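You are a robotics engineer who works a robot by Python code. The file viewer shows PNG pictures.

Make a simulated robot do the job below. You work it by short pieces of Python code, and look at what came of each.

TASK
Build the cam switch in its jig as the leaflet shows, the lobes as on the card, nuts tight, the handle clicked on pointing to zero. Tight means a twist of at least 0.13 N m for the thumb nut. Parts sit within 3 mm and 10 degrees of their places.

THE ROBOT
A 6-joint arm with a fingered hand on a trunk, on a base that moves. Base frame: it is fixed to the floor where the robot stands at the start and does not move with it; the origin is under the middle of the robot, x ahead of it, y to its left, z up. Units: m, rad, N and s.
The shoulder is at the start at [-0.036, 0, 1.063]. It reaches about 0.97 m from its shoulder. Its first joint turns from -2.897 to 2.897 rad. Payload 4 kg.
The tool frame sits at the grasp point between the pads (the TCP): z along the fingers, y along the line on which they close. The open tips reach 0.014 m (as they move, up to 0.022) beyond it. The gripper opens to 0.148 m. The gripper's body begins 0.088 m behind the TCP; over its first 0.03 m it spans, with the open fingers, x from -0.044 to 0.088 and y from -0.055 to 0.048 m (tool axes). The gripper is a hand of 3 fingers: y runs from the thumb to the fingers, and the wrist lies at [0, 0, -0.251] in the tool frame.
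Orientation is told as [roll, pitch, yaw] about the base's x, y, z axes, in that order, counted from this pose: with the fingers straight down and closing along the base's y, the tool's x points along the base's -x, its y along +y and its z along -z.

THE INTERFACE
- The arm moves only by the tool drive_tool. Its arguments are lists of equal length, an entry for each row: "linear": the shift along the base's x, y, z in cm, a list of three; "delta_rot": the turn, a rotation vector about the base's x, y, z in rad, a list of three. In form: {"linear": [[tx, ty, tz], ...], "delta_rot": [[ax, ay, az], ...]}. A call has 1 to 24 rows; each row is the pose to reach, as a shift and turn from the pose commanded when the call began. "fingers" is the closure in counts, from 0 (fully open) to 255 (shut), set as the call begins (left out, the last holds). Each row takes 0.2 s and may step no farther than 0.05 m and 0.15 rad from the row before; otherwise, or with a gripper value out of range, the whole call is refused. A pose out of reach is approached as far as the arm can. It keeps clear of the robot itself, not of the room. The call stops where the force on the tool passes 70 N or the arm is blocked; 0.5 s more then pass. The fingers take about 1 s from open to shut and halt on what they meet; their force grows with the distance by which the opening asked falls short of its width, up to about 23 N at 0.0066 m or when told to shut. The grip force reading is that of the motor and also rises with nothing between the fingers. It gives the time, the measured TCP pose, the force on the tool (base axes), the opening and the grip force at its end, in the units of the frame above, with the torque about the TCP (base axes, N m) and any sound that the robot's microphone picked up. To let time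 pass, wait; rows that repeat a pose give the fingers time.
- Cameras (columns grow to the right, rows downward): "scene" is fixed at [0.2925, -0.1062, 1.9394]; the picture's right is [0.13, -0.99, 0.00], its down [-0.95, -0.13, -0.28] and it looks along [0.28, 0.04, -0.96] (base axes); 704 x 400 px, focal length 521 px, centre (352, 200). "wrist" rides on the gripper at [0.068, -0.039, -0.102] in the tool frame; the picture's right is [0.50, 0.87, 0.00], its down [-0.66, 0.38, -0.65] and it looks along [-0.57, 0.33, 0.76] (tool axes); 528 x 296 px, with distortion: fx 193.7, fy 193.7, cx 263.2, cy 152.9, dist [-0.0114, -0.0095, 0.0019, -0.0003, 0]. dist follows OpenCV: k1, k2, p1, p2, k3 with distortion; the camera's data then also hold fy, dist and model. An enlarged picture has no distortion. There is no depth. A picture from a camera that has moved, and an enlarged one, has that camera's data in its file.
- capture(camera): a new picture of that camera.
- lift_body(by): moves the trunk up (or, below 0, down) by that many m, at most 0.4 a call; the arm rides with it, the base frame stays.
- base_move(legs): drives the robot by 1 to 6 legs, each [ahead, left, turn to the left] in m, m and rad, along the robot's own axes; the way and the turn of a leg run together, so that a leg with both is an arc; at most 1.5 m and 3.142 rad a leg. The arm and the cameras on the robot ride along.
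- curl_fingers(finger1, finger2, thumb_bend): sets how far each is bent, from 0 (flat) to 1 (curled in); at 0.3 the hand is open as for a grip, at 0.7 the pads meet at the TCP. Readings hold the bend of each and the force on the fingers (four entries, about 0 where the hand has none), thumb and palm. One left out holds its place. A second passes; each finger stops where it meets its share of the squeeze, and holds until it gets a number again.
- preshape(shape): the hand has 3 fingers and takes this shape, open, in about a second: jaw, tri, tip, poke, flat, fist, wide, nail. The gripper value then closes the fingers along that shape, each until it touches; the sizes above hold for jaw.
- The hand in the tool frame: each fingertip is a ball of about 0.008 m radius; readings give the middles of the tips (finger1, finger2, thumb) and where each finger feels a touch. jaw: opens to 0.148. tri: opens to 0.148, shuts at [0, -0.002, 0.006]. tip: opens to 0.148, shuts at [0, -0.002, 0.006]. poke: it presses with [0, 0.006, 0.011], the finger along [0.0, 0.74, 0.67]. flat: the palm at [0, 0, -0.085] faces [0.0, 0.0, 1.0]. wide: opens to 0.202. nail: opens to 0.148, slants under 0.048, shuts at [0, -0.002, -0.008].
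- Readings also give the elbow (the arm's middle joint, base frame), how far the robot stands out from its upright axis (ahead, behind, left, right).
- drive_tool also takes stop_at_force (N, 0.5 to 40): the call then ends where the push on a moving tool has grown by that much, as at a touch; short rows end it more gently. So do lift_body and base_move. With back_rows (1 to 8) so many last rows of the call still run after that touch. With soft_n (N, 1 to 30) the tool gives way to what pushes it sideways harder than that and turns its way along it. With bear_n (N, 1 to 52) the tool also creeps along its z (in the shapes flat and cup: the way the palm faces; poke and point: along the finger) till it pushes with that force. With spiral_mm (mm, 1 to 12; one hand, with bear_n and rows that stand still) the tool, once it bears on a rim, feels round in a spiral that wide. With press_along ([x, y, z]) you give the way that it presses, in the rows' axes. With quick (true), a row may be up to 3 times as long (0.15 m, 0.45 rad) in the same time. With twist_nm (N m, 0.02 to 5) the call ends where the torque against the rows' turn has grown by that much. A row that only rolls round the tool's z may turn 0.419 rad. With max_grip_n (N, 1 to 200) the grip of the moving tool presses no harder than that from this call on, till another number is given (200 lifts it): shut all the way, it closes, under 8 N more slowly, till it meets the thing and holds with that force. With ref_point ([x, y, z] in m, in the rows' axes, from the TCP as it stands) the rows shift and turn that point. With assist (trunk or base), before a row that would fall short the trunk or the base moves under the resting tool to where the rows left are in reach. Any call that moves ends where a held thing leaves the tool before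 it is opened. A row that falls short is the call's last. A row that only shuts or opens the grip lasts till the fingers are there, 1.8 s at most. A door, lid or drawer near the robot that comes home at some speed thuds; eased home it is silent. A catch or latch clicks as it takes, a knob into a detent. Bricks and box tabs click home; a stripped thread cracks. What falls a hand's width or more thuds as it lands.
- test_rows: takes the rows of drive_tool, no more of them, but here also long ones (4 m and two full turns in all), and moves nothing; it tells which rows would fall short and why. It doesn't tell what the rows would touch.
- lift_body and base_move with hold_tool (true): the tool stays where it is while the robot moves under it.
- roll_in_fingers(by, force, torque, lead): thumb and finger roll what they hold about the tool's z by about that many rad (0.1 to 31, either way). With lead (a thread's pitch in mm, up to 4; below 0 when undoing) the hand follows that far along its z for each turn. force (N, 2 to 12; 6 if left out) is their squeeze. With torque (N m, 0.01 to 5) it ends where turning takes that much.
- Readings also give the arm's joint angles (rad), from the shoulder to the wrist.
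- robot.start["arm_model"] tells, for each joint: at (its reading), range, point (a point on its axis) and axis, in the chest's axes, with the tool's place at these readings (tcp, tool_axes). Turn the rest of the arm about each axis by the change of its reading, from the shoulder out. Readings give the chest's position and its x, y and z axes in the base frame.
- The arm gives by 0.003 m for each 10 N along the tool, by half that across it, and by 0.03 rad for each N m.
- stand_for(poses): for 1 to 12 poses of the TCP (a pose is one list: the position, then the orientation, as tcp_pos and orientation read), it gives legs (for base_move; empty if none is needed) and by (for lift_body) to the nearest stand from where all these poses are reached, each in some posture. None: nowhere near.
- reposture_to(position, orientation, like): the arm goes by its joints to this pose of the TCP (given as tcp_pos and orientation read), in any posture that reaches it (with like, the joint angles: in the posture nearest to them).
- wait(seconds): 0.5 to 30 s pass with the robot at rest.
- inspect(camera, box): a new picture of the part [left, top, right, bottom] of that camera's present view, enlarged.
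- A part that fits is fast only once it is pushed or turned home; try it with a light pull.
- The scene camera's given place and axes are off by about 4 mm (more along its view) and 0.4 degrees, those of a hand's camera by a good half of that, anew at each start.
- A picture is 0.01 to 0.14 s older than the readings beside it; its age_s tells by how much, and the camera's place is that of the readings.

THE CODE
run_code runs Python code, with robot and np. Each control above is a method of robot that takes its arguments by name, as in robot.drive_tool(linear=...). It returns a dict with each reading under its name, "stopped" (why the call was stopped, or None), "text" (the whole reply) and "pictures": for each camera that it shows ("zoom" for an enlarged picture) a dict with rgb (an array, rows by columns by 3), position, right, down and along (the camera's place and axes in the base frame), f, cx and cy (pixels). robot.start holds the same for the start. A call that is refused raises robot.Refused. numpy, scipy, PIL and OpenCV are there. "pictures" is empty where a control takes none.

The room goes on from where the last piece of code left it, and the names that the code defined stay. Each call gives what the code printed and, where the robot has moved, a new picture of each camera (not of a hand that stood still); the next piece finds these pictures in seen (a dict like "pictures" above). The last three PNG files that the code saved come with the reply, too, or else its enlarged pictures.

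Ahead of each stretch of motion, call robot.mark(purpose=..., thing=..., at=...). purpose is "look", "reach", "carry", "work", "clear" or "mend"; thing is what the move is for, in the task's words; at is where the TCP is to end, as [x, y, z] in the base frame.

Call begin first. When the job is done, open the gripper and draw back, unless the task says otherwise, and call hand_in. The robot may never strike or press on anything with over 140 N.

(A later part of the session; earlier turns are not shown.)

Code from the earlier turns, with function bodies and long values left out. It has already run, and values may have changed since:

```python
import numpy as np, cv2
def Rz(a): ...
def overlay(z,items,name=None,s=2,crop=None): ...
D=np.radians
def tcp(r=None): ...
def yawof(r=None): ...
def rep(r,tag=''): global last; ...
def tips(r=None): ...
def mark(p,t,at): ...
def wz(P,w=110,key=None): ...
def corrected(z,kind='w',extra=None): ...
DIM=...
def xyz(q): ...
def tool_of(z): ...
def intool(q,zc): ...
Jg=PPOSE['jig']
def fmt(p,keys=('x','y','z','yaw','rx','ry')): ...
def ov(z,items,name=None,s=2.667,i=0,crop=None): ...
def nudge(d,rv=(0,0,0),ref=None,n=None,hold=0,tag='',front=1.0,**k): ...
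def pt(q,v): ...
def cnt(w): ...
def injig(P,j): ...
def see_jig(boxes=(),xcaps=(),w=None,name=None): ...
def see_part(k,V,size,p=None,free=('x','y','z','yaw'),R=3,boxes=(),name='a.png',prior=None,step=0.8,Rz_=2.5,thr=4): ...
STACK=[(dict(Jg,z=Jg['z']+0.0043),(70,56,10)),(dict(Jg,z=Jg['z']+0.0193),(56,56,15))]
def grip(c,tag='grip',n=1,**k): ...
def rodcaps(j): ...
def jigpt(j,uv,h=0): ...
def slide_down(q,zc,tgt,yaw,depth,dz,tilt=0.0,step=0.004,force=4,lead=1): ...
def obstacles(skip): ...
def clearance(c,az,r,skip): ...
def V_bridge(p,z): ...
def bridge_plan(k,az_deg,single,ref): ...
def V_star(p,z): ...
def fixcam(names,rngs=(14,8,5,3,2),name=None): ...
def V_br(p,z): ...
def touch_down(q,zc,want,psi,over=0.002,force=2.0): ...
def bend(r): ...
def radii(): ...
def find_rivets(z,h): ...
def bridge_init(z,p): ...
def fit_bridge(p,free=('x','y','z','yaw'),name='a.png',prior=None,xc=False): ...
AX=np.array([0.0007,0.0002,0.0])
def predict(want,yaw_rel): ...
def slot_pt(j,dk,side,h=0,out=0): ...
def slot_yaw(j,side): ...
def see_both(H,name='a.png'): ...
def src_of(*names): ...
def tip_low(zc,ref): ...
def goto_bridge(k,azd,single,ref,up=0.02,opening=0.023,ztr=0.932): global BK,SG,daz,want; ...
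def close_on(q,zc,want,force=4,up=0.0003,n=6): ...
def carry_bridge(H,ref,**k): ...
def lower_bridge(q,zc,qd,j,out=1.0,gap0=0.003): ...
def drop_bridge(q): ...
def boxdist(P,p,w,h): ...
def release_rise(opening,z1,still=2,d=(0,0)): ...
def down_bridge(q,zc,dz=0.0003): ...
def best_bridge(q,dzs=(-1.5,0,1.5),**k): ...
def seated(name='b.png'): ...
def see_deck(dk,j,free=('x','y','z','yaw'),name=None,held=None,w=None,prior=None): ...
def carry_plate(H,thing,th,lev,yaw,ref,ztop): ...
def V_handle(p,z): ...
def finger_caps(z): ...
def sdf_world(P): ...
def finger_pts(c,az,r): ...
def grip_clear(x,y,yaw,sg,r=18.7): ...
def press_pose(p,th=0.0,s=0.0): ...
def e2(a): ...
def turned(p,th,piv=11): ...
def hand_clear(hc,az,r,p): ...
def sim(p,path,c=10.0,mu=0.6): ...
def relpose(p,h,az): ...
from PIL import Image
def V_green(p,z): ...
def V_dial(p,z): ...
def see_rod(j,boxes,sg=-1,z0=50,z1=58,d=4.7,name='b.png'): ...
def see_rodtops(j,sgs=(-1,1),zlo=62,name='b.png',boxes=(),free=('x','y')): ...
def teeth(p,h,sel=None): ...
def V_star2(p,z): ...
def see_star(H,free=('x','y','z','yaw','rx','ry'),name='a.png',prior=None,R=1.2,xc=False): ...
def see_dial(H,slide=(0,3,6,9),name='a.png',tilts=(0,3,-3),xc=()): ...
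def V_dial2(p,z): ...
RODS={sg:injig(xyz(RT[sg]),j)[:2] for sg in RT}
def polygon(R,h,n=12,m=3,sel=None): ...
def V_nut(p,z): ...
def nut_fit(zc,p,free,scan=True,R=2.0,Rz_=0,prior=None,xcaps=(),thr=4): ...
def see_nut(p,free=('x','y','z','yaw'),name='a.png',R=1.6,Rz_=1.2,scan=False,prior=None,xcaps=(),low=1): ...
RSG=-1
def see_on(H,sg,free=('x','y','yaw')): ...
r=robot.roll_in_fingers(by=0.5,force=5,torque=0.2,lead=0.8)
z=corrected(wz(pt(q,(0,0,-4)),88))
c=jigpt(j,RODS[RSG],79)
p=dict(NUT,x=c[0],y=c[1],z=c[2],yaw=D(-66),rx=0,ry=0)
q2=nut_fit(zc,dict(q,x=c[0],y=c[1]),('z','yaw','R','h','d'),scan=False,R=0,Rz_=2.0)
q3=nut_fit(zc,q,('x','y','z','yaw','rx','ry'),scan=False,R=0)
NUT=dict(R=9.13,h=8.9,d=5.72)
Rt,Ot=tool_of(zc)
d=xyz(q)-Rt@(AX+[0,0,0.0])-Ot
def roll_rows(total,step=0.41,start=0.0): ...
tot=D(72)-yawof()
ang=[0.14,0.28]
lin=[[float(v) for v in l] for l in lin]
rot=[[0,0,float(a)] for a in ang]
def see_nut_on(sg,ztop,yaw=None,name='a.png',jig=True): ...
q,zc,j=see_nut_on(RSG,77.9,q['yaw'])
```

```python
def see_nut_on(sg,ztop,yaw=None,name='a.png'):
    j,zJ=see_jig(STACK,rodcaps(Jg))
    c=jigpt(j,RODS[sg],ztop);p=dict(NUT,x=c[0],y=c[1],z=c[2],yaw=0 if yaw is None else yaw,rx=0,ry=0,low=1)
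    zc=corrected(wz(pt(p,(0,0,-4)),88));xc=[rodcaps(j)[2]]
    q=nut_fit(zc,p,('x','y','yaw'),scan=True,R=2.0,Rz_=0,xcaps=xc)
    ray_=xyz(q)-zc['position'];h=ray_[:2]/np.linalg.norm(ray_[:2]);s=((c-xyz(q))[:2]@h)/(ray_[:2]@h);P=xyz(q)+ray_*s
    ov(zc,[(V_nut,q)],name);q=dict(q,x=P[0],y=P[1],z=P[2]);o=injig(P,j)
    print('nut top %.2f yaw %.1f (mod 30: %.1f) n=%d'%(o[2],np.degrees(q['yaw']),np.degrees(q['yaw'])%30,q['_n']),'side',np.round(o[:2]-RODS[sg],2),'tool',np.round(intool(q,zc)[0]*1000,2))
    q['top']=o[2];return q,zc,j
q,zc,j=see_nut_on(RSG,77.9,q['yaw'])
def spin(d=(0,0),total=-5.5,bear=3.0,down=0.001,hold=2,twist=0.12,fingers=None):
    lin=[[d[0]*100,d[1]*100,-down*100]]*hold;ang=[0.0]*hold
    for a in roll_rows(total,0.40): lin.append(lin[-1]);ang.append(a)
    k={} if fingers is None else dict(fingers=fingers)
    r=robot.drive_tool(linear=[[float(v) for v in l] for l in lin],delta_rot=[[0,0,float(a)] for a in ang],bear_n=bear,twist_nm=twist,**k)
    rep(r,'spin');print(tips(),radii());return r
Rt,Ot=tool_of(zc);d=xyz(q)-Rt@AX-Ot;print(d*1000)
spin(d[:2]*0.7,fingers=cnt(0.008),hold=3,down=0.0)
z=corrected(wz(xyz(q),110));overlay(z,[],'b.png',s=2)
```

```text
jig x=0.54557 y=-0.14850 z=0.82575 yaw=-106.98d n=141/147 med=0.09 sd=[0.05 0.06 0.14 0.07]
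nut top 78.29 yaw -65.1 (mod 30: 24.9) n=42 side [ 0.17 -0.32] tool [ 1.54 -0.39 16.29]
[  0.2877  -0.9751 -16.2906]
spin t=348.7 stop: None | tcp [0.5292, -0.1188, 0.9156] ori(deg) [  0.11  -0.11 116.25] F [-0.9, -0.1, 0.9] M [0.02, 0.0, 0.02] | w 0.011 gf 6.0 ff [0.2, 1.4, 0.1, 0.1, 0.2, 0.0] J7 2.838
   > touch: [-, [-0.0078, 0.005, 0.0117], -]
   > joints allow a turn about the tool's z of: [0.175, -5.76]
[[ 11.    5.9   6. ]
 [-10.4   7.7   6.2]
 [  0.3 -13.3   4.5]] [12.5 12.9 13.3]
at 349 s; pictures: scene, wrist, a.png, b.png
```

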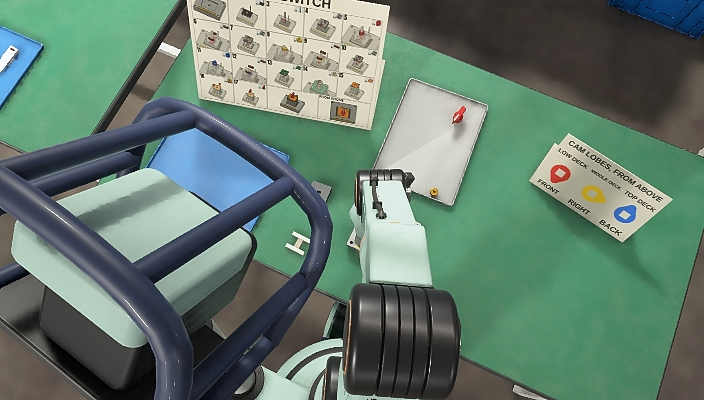

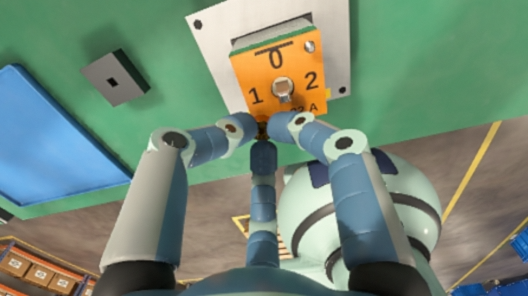

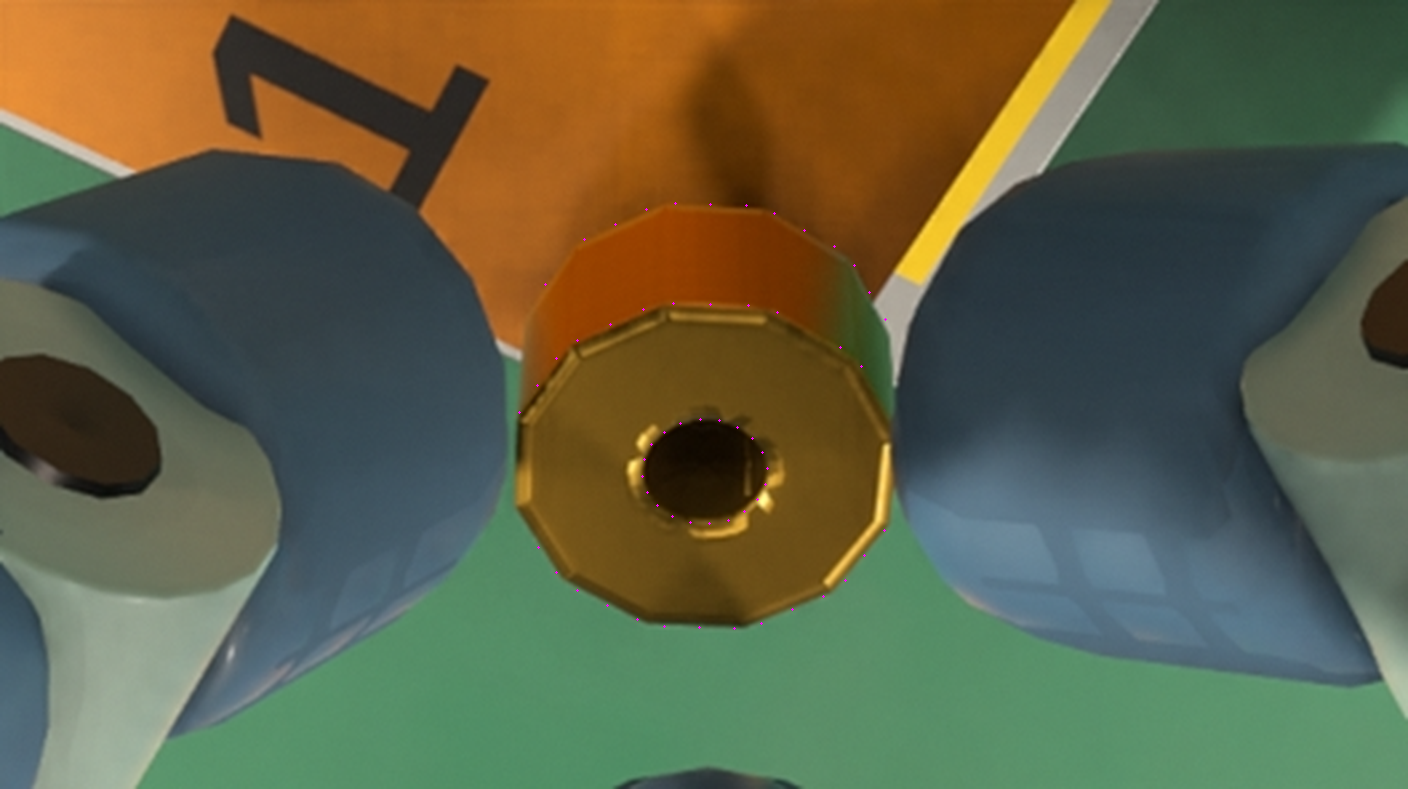

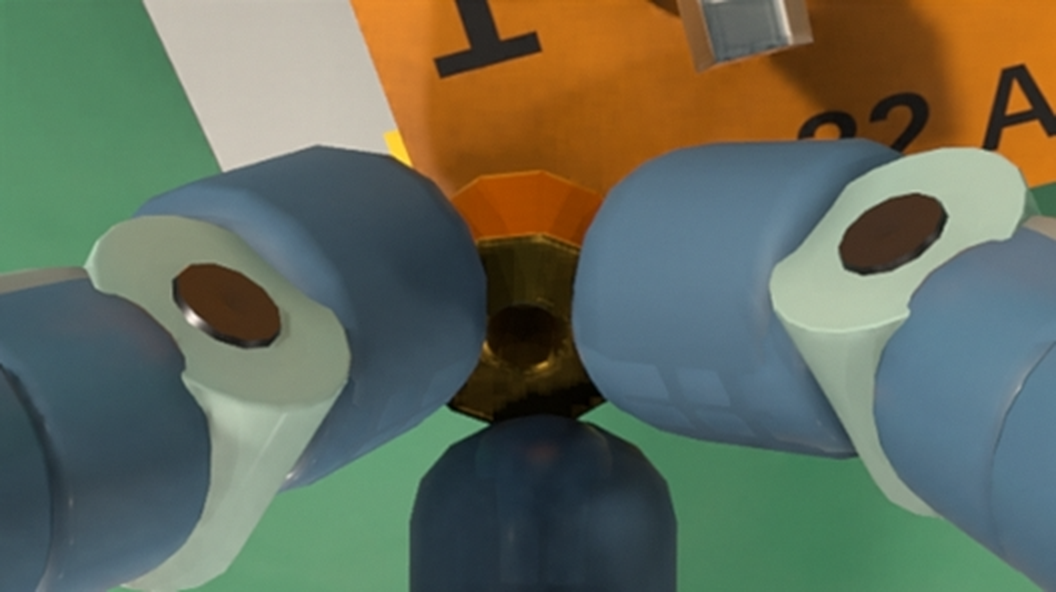

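```python
q,zc,j=see_nut_on(RSG,77.3,q['yaw'],name='b.png')
def wind(total=5.5,up=0.0045,d=(0,0),**k):
    lin=[[d[0]*100,d[1]*100,up*100]];ang=[0.0]
    for a in roll_rows(total,0.415): lin.append(lin[-1]);ang.append(a)
    r=robot.drive_tool(linear=[[float(v) for v in l] for l in lin],delta_rot=[[0,0,float(a)] for a in ang],**k)
    rep(r,'wind');print(tips(),radii());return r
wind()
q,zc,j=see_nut_on(RSG,77.3,q['yaw'])
```

```text
jig x=0.54328 y=-0.14782 z=0.82551 yaw=-106.87d n=125/128 med=0.08 sd=[0.06 0.04 0.11 0.06]
nut top 78.73 yaw -69.0 (mod 30: 21.0) n=21 side [-0.52  0.16] tool [ 0.89 -1.05 11.64]
wind t=349.8 stop: stopped in row 4: the held thing left the tool; the commanded pose is now the measured one | tcp [0.5301, -0.1199, 0.9202] ori(deg) [  0.17  -0.17 133.84] F [-0.4, 0.1, -0.3] M [-0.02, 0.0, 0.01] | w 0.0078 gf 0.0 ff [0.0, 0.0, 0.1, 0.0, 0.0, 0.0] J7 2.532
   > joints allow a turn about the tool's z of: [0.349, -5.411]
   > stopped in row 4: the held thing left the tool; the commanded pose is now the measured one
[[  9.9   5.9   6.4]
 [-10.5   6.    5.9]
 [  0.4 -12.4   6. ]] [11.5 12.1 12.4]
jig x=0.54621 y=-0.14814 z=0.82650 yaw=-106.81d n=112/116 med=0.09 sd=[0.13 0.04 0.08 0.04]
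nut top 77.91 yaw -72.3 (mod 30: 17.7) n=22 side [-0.24  0.  ] tool [ 0.31 -0.27 16.21]
at 350 s; pictures: scene, wrist, b.png, a.png
```

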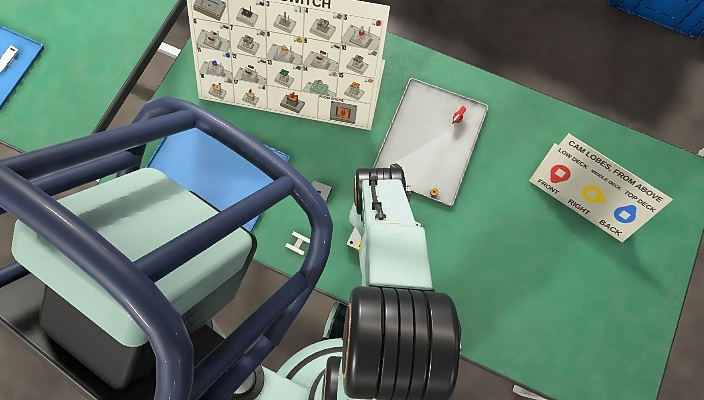

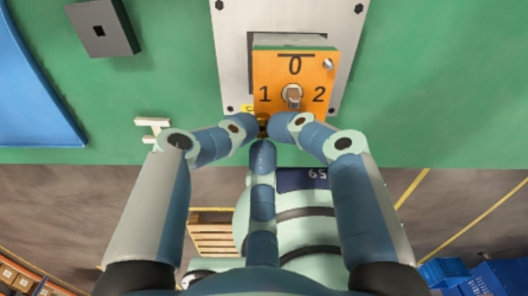

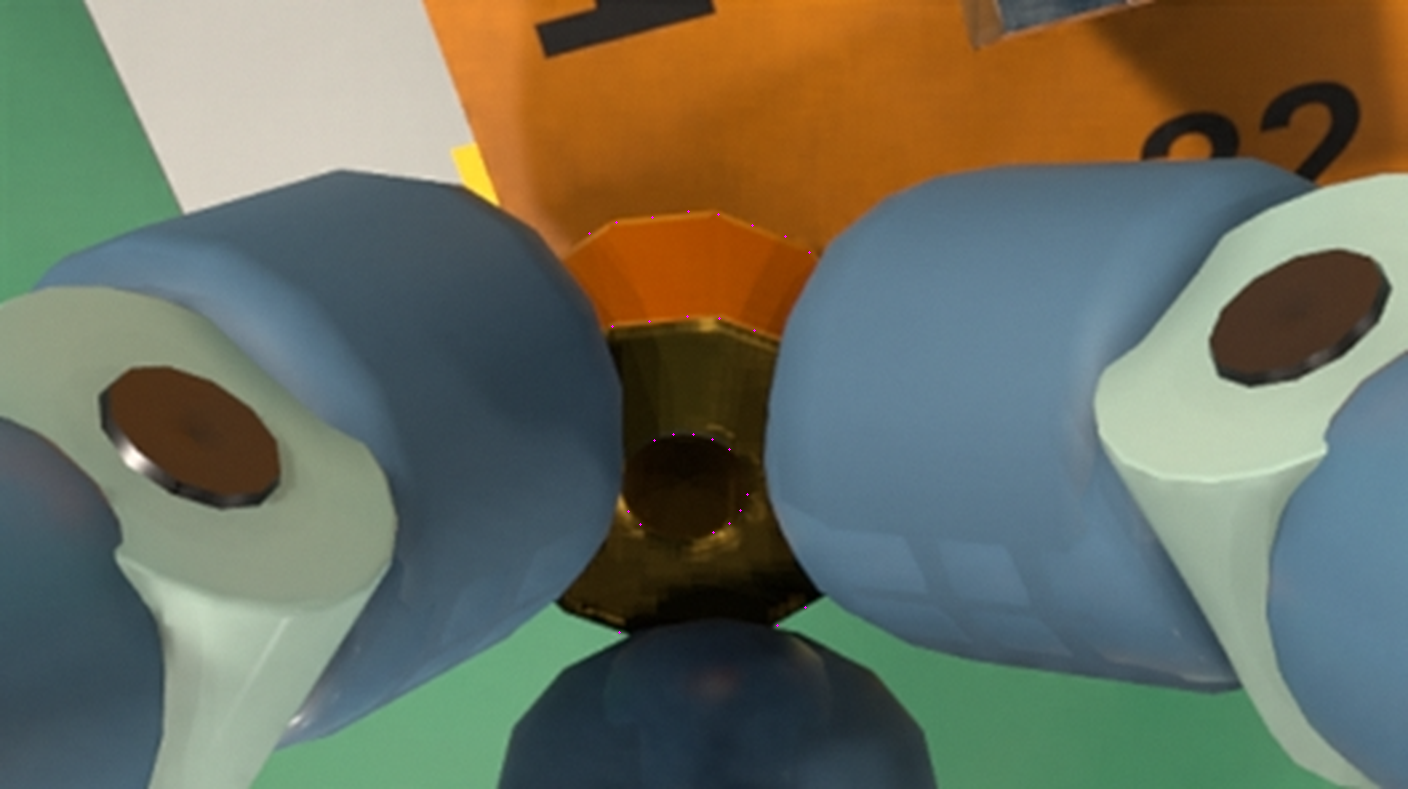

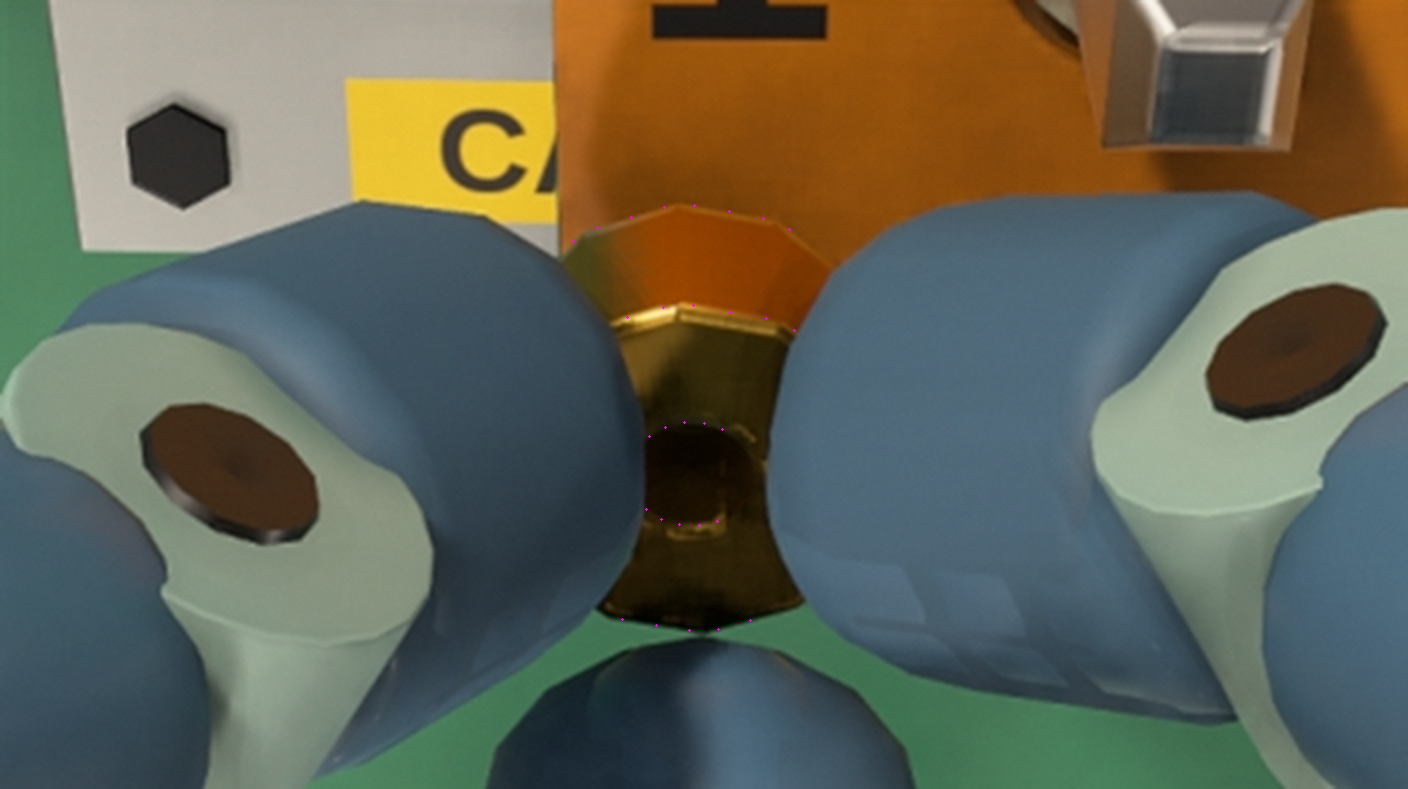

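```python
zc_prev=None
tot=D(71.5)+2*np.pi-yawof()
lin=[];ang=[]
for a in roll_rows(tot,0.415): lin.append([0,0,0]);ang.append(a)
rep(robot.drive_tool(linear=lin,delta_rot=[[0,0,float(a)] for a in ang],fingers=cnt(0.021)),'wind');print(tips(),radii())
q,zc,j=see_nut_on(RSG,77.3,q['yaw'])
c=jigpt(j,[0,-0.6],63.2);p=dict(DIM['dial'],x=c[0],y=c[1],z=c[2],yaw=j['yaw']-D(0.6),rx=0,ry=0)
qd,zd=see_part('dial',V_dial,80,p=p,R=1.2,Rz_=0,step=0.3,name='b.png',boxes=[(q,(20,20,10))]);print(injig(xyz(qd),j),np.degrees(qd['yaw']-j['yaw']))
```

```text
wind t=352.8 stop: None | tcp [0.5304, -0.1197, 0.9203] ori(deg) [ 0.4  -0.23 71.68] F [-0.1, 0.4, 0.5] M [0.03, -0.04, -0.02] | w 0.0209 gf 0.0 ff [0.0, 0.0, 0.0, 0.1, 0.1, 0.0] J7 -2.683
   > joints allow a turn about the tool's z of: [5.585, -0.349]
[[ 15.7   9.    6.1]
 [-16.2   9.5   5.8]
 [  0.  -18.2   6.3]] [18.1 18.8 18.2]
jig x=0.54439 y=-0.14891 z=0.82623 yaw=-107.11d n=129/136 med=0.09 sd=[0.05 0.07 0.16 0.08]
nut top 77.95 yaw -72.3 (mod 30: 17.7) n=50 side [-0.06  0.1 ] tool [ 0.95  0.21 15.68]
dial x=0.54405 y=-0.14888 z=0.88898 yaw=-106.35d rx=0.00d ry=0.00d n=130/136 med=0.15 sd=[0.02 0.03 0.09 0.06] | d [ 0.24 -0.14 -0.45] tool [ 21.71 -20.96  30.69]
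[ 0.07 -0.33 62.75] 0.7631084441916262
at 353 s; pictures: scene, wrist, a.png, b.png
```

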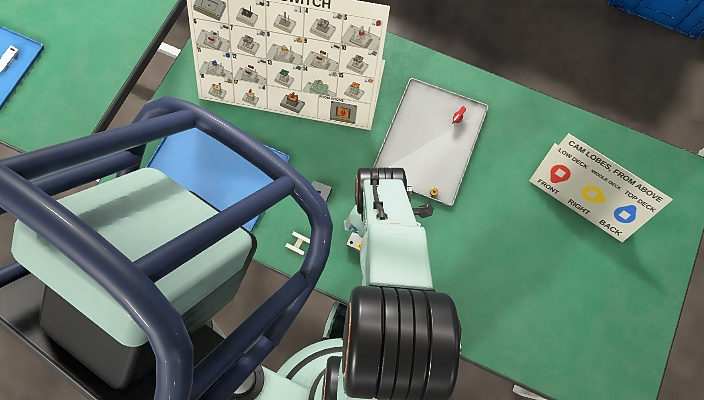

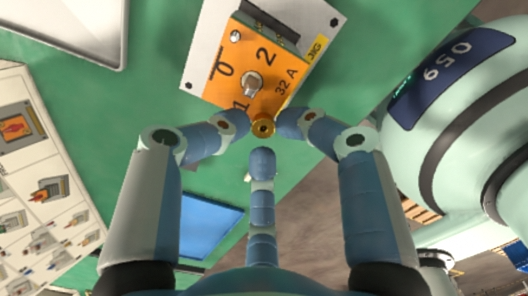

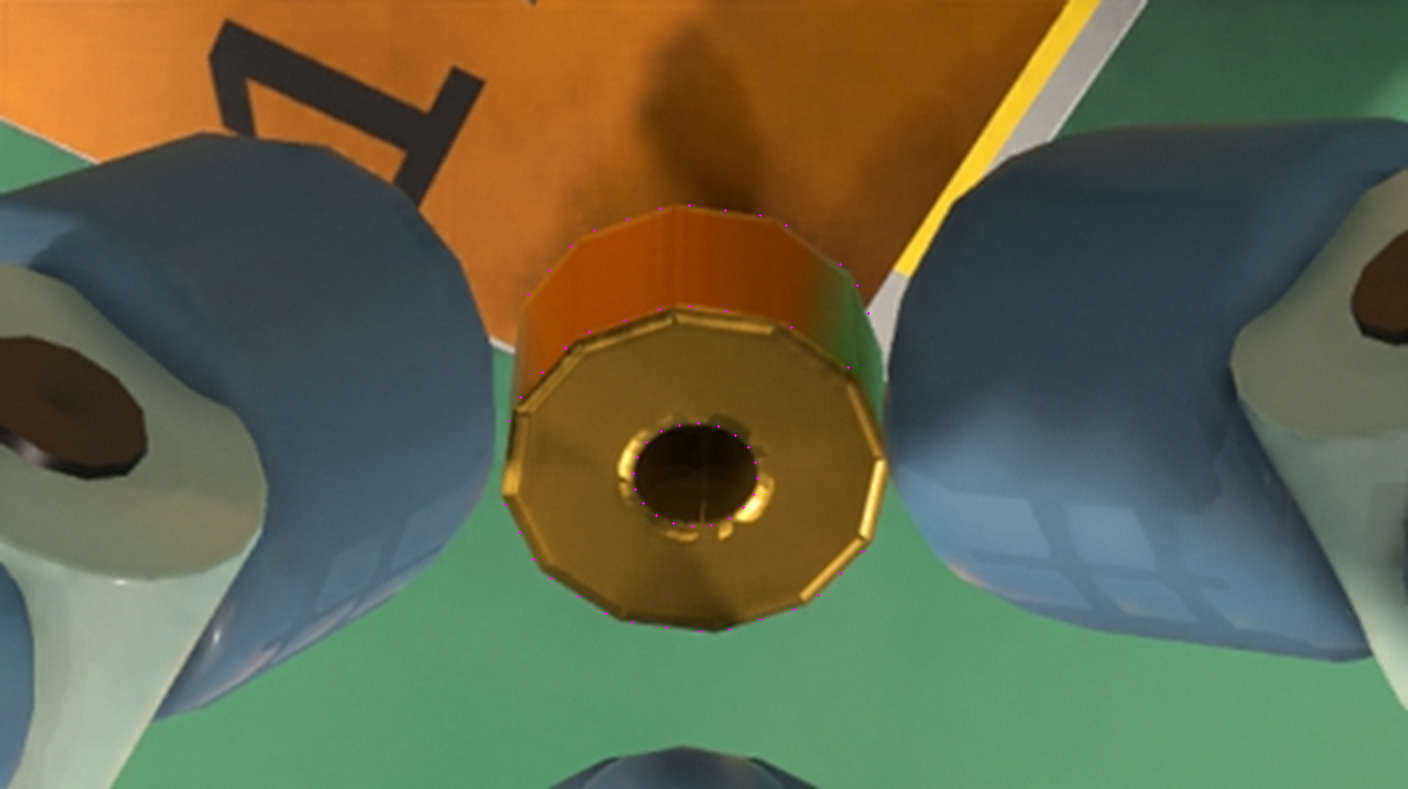

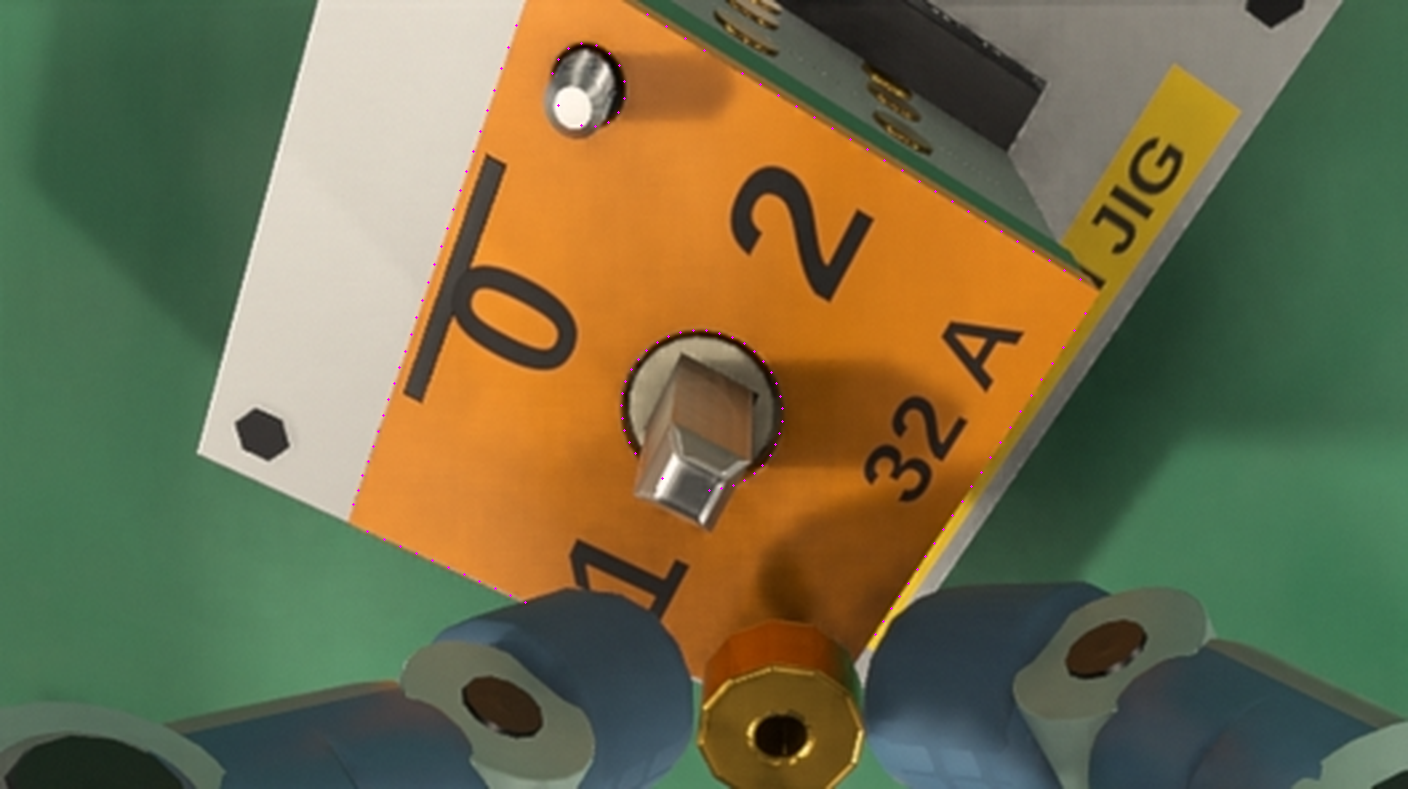

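```python
import glob,os
print(os.getcwd());fs=sorted(glob.glob('*'),key=os.path.getmtime);print(fs[-40:])
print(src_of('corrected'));print(zc.keys())
```

```text
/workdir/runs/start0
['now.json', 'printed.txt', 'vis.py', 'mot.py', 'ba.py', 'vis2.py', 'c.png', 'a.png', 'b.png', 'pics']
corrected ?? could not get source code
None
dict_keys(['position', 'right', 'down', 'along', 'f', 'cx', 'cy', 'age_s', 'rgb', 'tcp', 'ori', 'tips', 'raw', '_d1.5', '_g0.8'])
at 353 s; pictures: none, as the robot has not moved
```

```python
import json,re
zf=sorted(glob.glob('pics/*_zoom.png'),key=lambda s:int(re.findall(r'\d+',s)[0]));print(zf[-22:])
ims=[Image.open(f).convert('RGB').resize((352,197)) for f in zf[-20:]]
S=Image.new('RGB',(352*4,197*5))
for i,im in enumerate(ims): S.paste(im,(352*(i%4),197*(i//4)))
S.save('a.png');print(open(zf[-1].replace('.png','.json')).read()[:600])
```

```text
['pics/933_zoom.png', 'pics/937_zoom.png', 'pics/941_zoom.png', 'pics/945_zoom.png', 'pics/946_zoom.png', 'pics/950_zoom.png', 'pics/951_zoom.png', 'pics/955_zoom.png', 'pics/957_zoom.png', 'pics/958_zoom.png', 'pics/962_zoom.png', 'pics/963_zoom.png', 'pics/965_zoom.png', 'pics/966_zoom.png', 'pics/969_zoom.png', 'pics/971_zoom.png', 'pics/972_zoom.png', 'pics/975_zoom.png', 'pics/976_zoom.png', 'pics/980_zoom.png', 'pics/981_zoom.png', 'pics/982_zoom.png']
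{"position": [0.547, -0.1992, 1.0214], "right": [-0.98, -0.1992, 0.0029], "down": [-0.1479, 0.7376, 0.6588], "along": [-0.1334, 0.6452, -0.7523], "f": 502.2, "cx": 292.2, "cy": 338.4, "age_s": 0.027}
at 353 s; pictures: a.png
```

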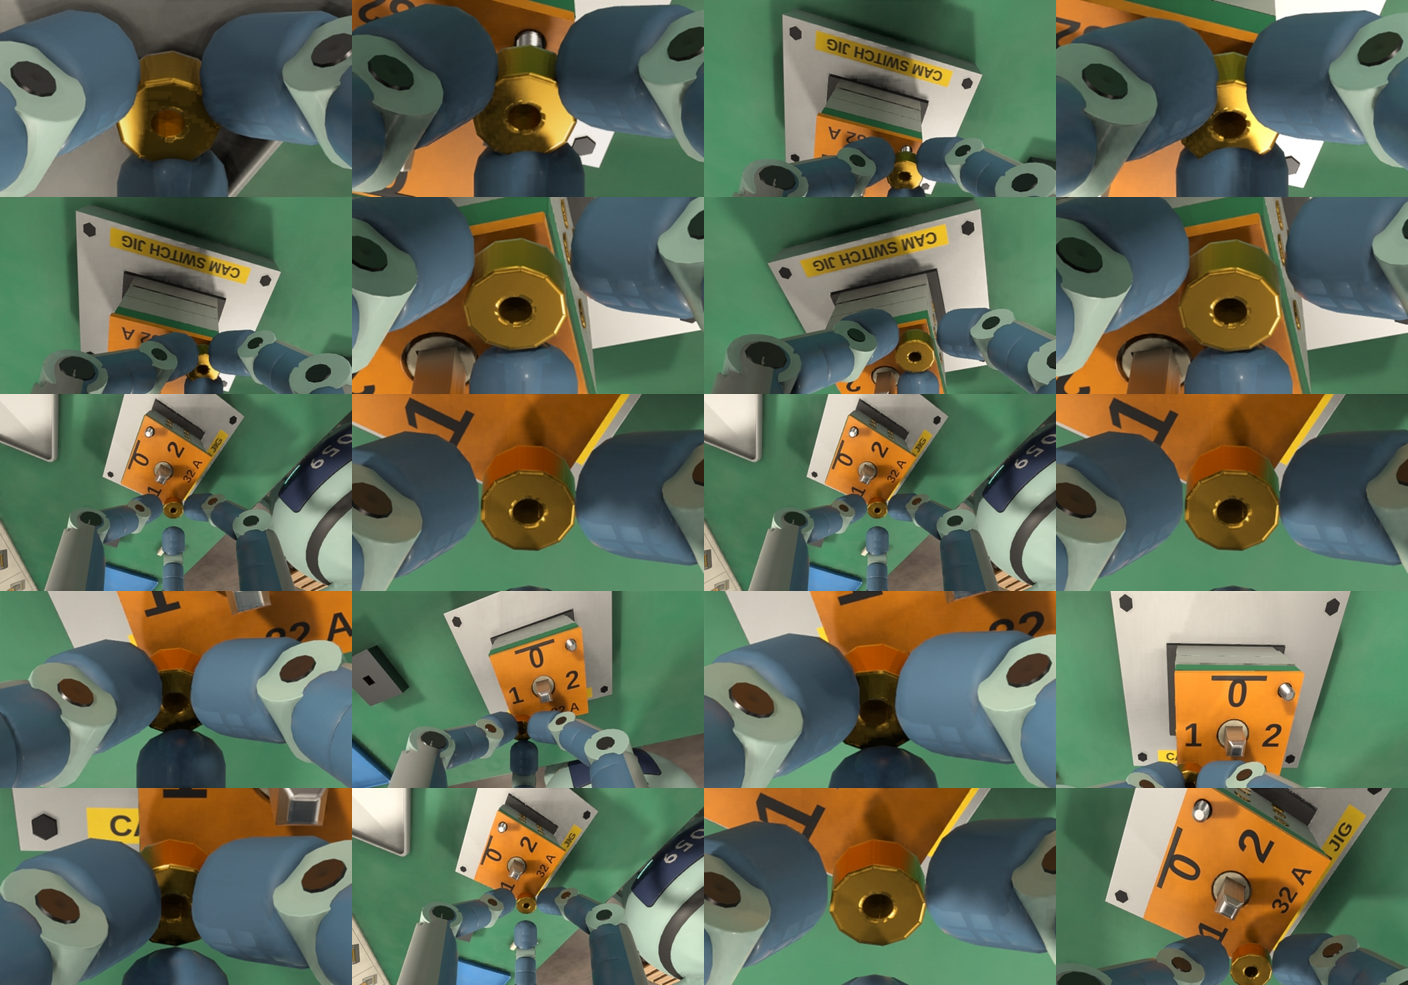

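```python
import cv2
def crop(f,c,w=70):
    im=np.array(Image.open(f).convert('RGB')).astype(np.float32)
    M=np.array([[w/700,0,c[0]-w/2],[0,w/700*0.82,c[1]-w/2*0.82]],np.float32)
    o=cv2.warpAffine(im,M,(700,700),flags=cv2.INTER_CUBIC|cv2.WARP_INVERSE_MAP)
    return (255*(np.clip(o,0,255)/255)**0.6).astype(np.uint8)
a=crop('pics/966_zoom.png',(705/2.667,470/2.667));b=crop('pics/981_zoom.png',(696/2.667,473/2.667))
Image.fromarray(np.hstack([a,b])).save('a.png')
```

```text
at 353 s; pictures: a.png
```

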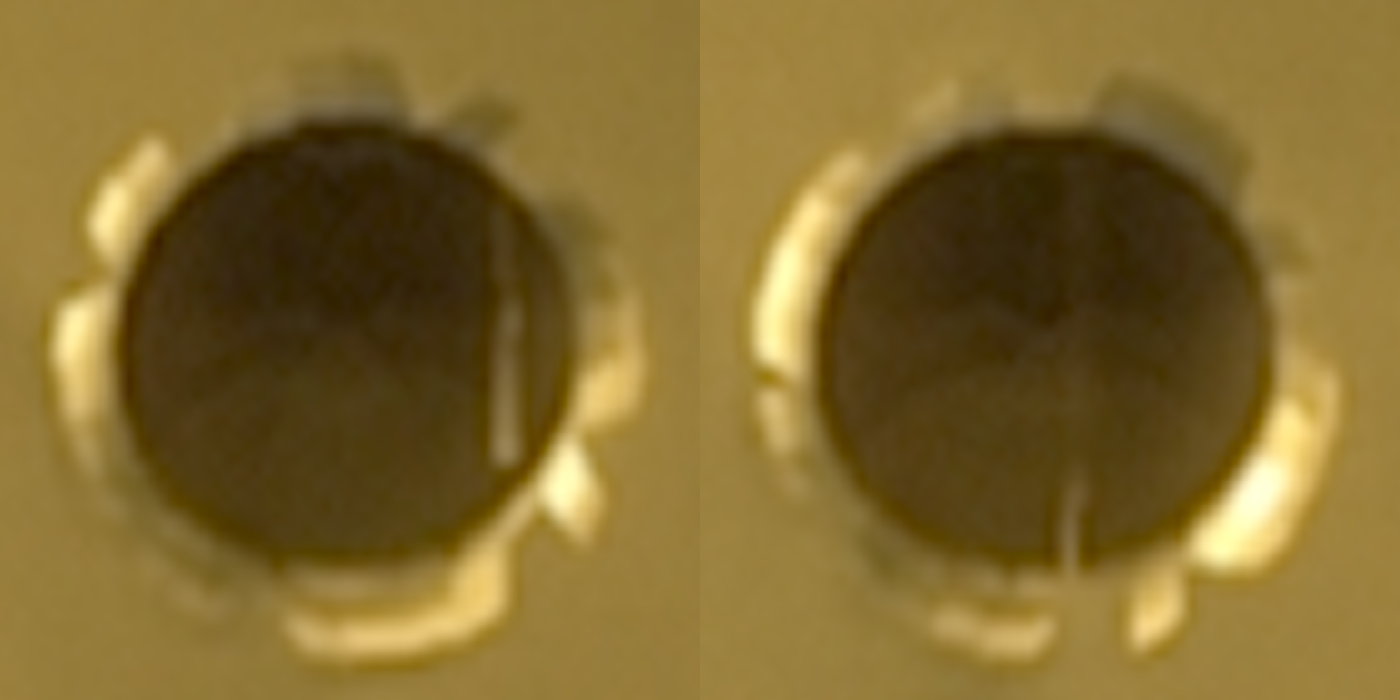

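```python
Rt,Ot=tool_of(zc);d=xyz(q)-Rt@(AX+[0,0,0.0075])-Ot;print(d*1000)
if np.linalg.norm(d[:2])<0.0005: d[:2]=0
nudge(d,n=2,front=0.5,stop_at_force=3)
grip(255,n=2,max_grip_n=5);print(tips(),radii())
q,zc,j=see_nut_on(RSG,77.9,q['yaw'])
z=wz(xyz(q)+[0,0,0.01],200);Image.fromarray(z['rgb']).resize((1408,790),Image.LANCZOS).save('b.png')
```

```text
[-0.1244 -0.1915 -8.1834]
nudge mm [ 0.    0.   -8.18] deg [0. 0. 0.]
 t=353.6 stop: None | tcp [0.5305, -0.1219, 0.9114] ori(deg) [ 0.46 -0.17 71.39] F [0.0, -0.1, 0.1] M [-0.01, 0.03, -0.01] | w 0.0209 gf 0.2 ff [0.1, 0.0, 0.1, 0.0, 0.1, 0.0] J7 -2.679
   > joints allow a turn about the tool's z of: [5.585, -0.349]
grip t=354.8 stop: None | tcp [0.5306, -0.1219, 0.9117] ori(deg) [ 0.29 -0.23 71.28] F [0.1, -0.7, 0.9] M [-0.02, -0.05, 0.01] | w 0.0127 gf 3.4 ff [3.0, 3.1, 0.0, 0.0, 2.8, 0.0] J7 -2.679
   > mean force: [0.24, 0.37, 0.36]
   > touch: [[0.0078, 0.004, 0.0077], [-0.0079, 0.0062, 0.0081], [0.0011, -0.0084, 0.0075]]
   > joints allow a turn about the tool's z of: [5.585, -0.349]
[[ 11.9   7.    6.1]
 [-13.8   7.4   6. ]
 [  0.7 -14.1   5.8]] [13.8 15.7 14.1]
jig x=0.54440 y=-0.14893 z=0.82600 yaw=-107.01d n=116/117 med=0.07 sd=[0.05 0.07 0.15 0.08]
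nut top 77.93 yaw -69.4 (mod 30: 20.6) n=30 side [-0.11  0.2 ] tool [0.29 0.74 7.64]
at 355 s; pictures: scene, wrist, a.png, b.png
```

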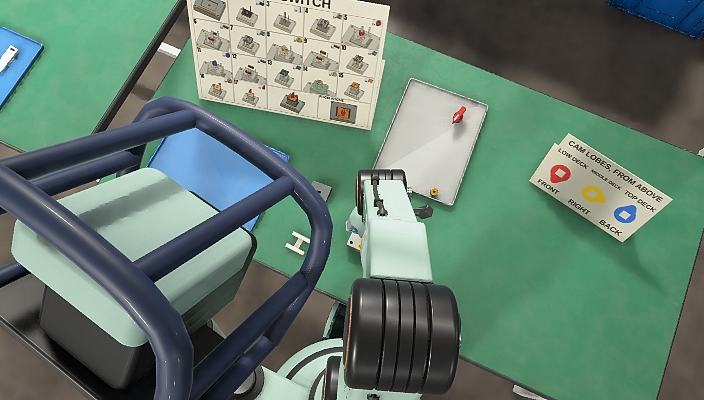

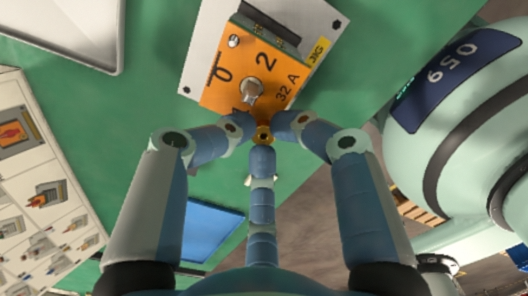

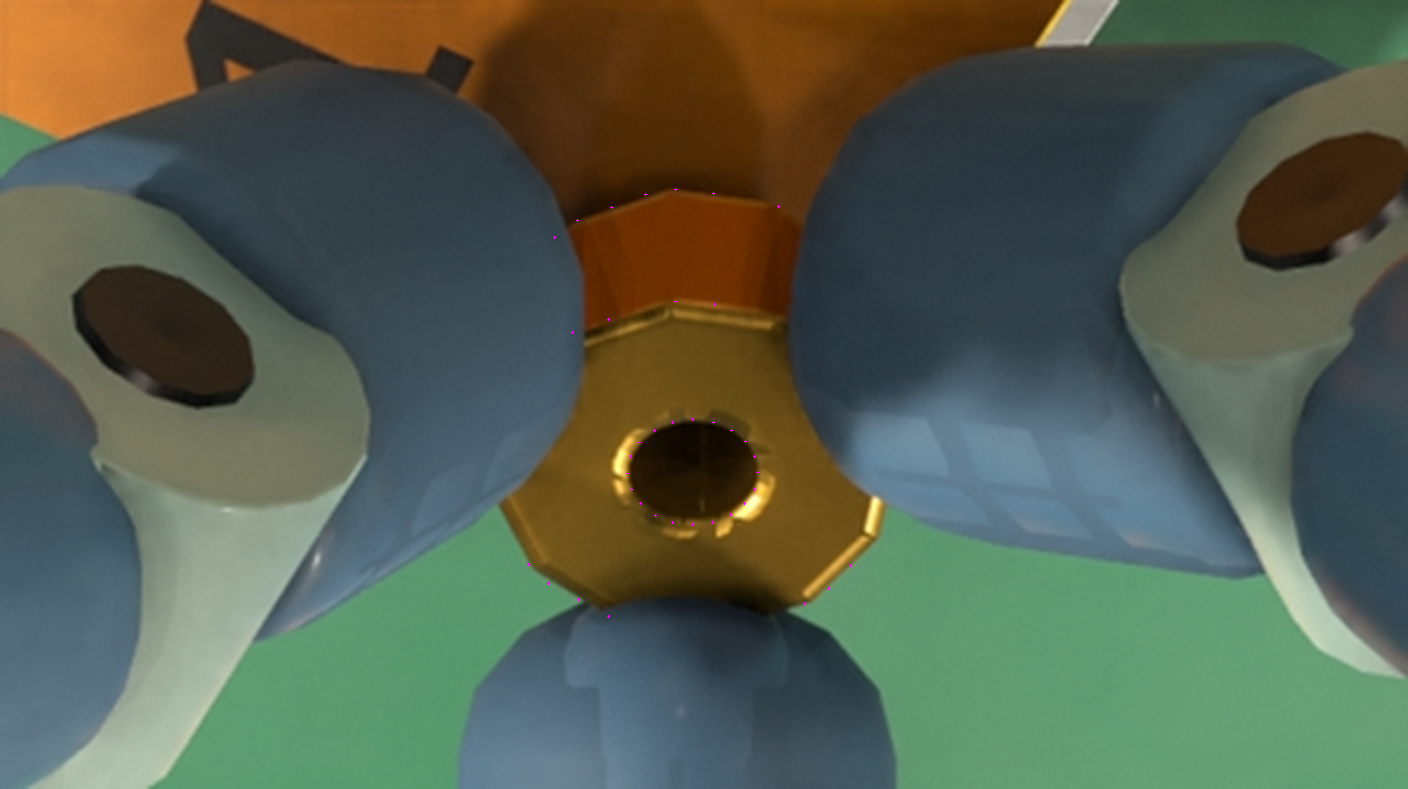

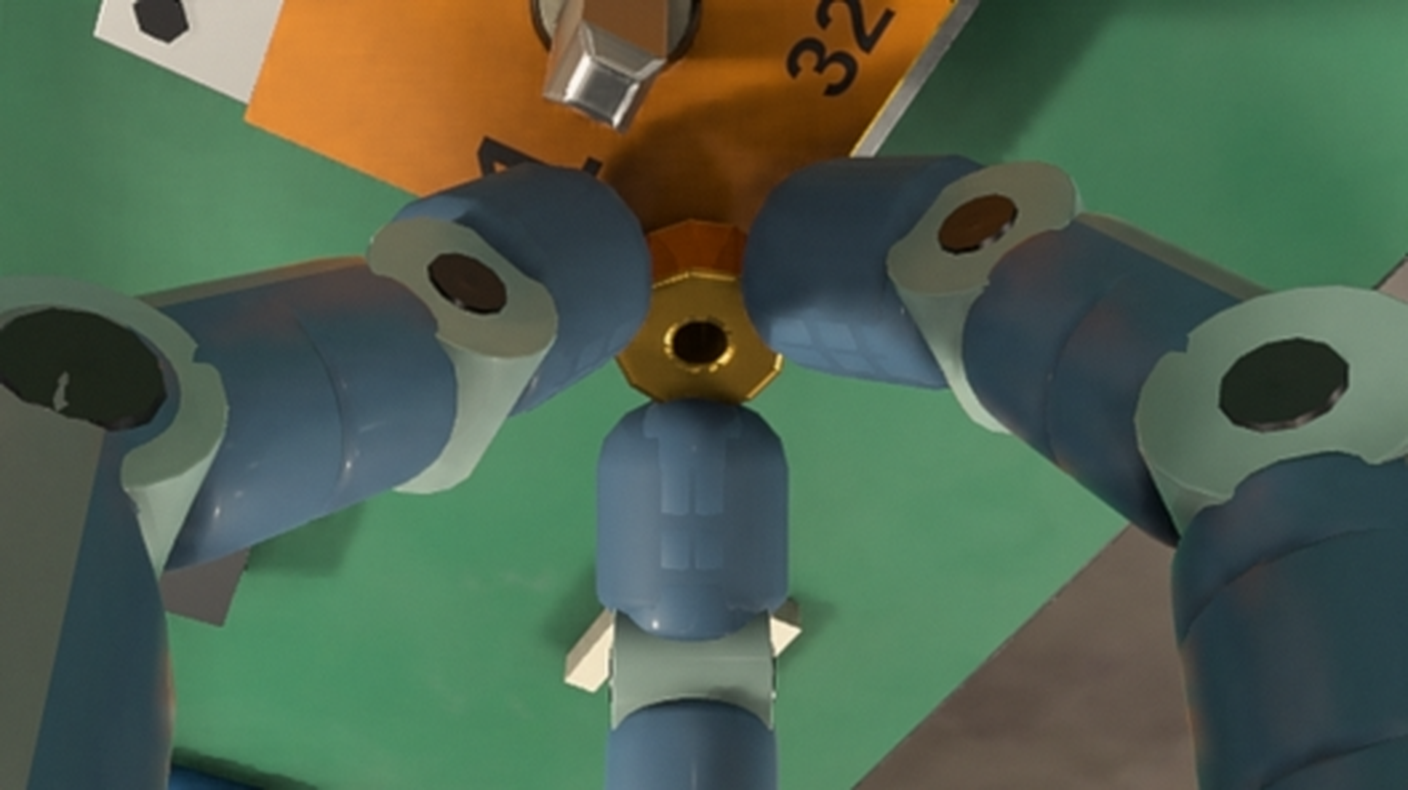

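```python
Rt,Ot=tool_of(zc);d=xyz(q)-Rt@(AX+[0,0,0.0112])-Ot;print(d*1000);d[:2]*=0.6
rep(robot.drive_tool(linear=[[0,0,0],[float(a*100) for a in d]],delta_rot=[[0,0,0]]*2,fingers=cnt(0.019)),'up')
grip(255,n=3,max_grip_n=7);print(tips(),radii())
q,zc,j=see_nut_on(RSG,77.9,q['yaw'])
```

```text
[-0.3668  0.5387  3.5612]
up t=356.0 stop: None | tcp [0.5299, -0.1203, 0.9138] ori(deg) [ 0.29 -0.29 71.33] F [-0.5, -0.2, -0.2] M [0.01, 0.04, 0.0] | w 0.018 gf 0.0 ff [0.0, 0.0, 0.1, 0.0, 0.1, 0.0] J7 -2.674
   > joints allow a turn about the tool's z of: [5.585, -0.349]
grip t=357.3 stop: None | tcp [0.5273, -0.1205, 0.9159] ori(deg) [ 0.34 -0.29 71.28] F [-1.1, -0.3, 3.3] M [0.0, 0.03, -0.02] | w 0.0102 gf 6.4 ff [5.5, 5.8, 0.1, 0.1, 4.5, 0.1] J7 -2.676
   > mean force: [-0.3, 0.11, 1.82]
   > touch: [[0.0079, 0.0019, 0.0131], [-0.0085, 0.0036, 0.0126], [0.0012, -0.0102, 0.0141]]
   > joints allow a turn about the tool's z of: [5.585, -0.349]
[[ 8.1  5.3  5.5]
 [-9.6  4.9  5. ]
 [-0.5 -9.4  4.2]] [ 9.7 10.8  9.4]
jig x=0.54439 y=-0.14845 z=0.82503 yaw=-106.99d n=133/134 med=0.10 sd=[0.05 0.07 0.16 0.08]
nut top 78.42 yaw -67.1 (mod 30: 22.9) n=7 side [ 0.07 -0.14] tool [ 0.87 -0.9  11.11]
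at 357 s; pictures: scene, wrist, a.png
```

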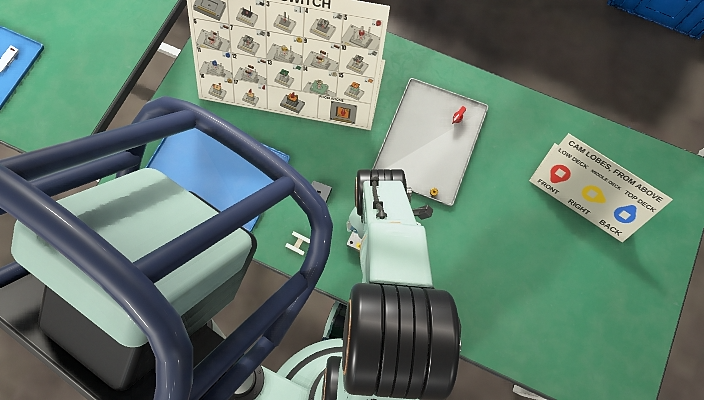

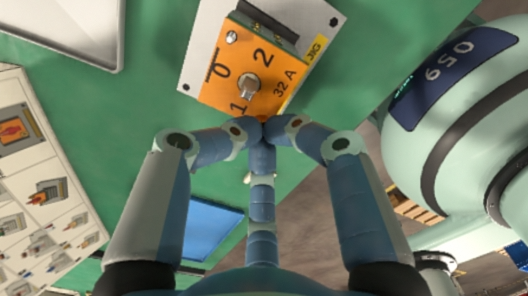

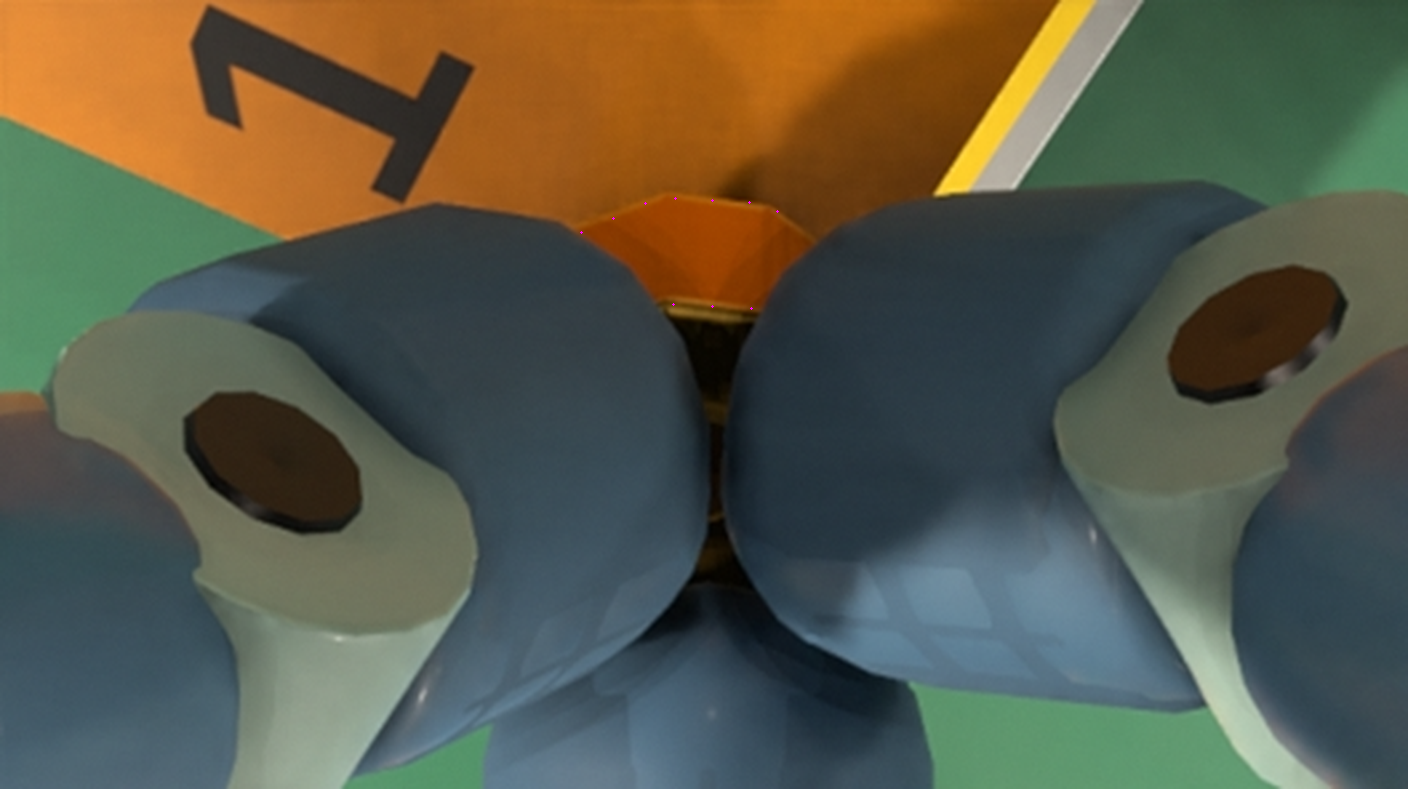

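```python
def turn(total,twist=0.12,step=0.40,**k):
    ang=roll_rows(total,step)
    r=robot.drive_tool(linear=[[0,0,0]]*len(ang),delta_rot=[[0,0,float(a)] for a in ang],twist_nm=twist,**k)
    rep(r,'turn');print(tips(),radii());return r
turn(-5.5)
z=corrected(wz(xyz(q),110));overlay(z,[],'b.png',s=2)
```

```text
turn t=360.7 stop: None | tcp [0.5277, -0.1207, 0.9155] ori(deg) [  0.17  -0.11 116.25] F [-2.0, -0.3, 1.8] M [0.0, 0.07, -0.01] | w 0.0098 gf 5.1 ff [5.8, 6.0, 0.0, 0.0, 2.7, 0.1] J7 2.838
   > touch: [[0.0062, 0.0051, 0.0127], [-0.0078, 0.0047, 0.0129], [0.001, -0.0095, 0.0126]]
   > joints allow a turn about the tool's z of: [0.175, -5.76]
[[ 8.7  4.8  4.7]
 [-9.6  4.9  5. ]
 [-0.5 -9.4  4.2]] [ 9.9 10.8  9.4]
at 361 s; pictures: scene, wrist, b.png
```

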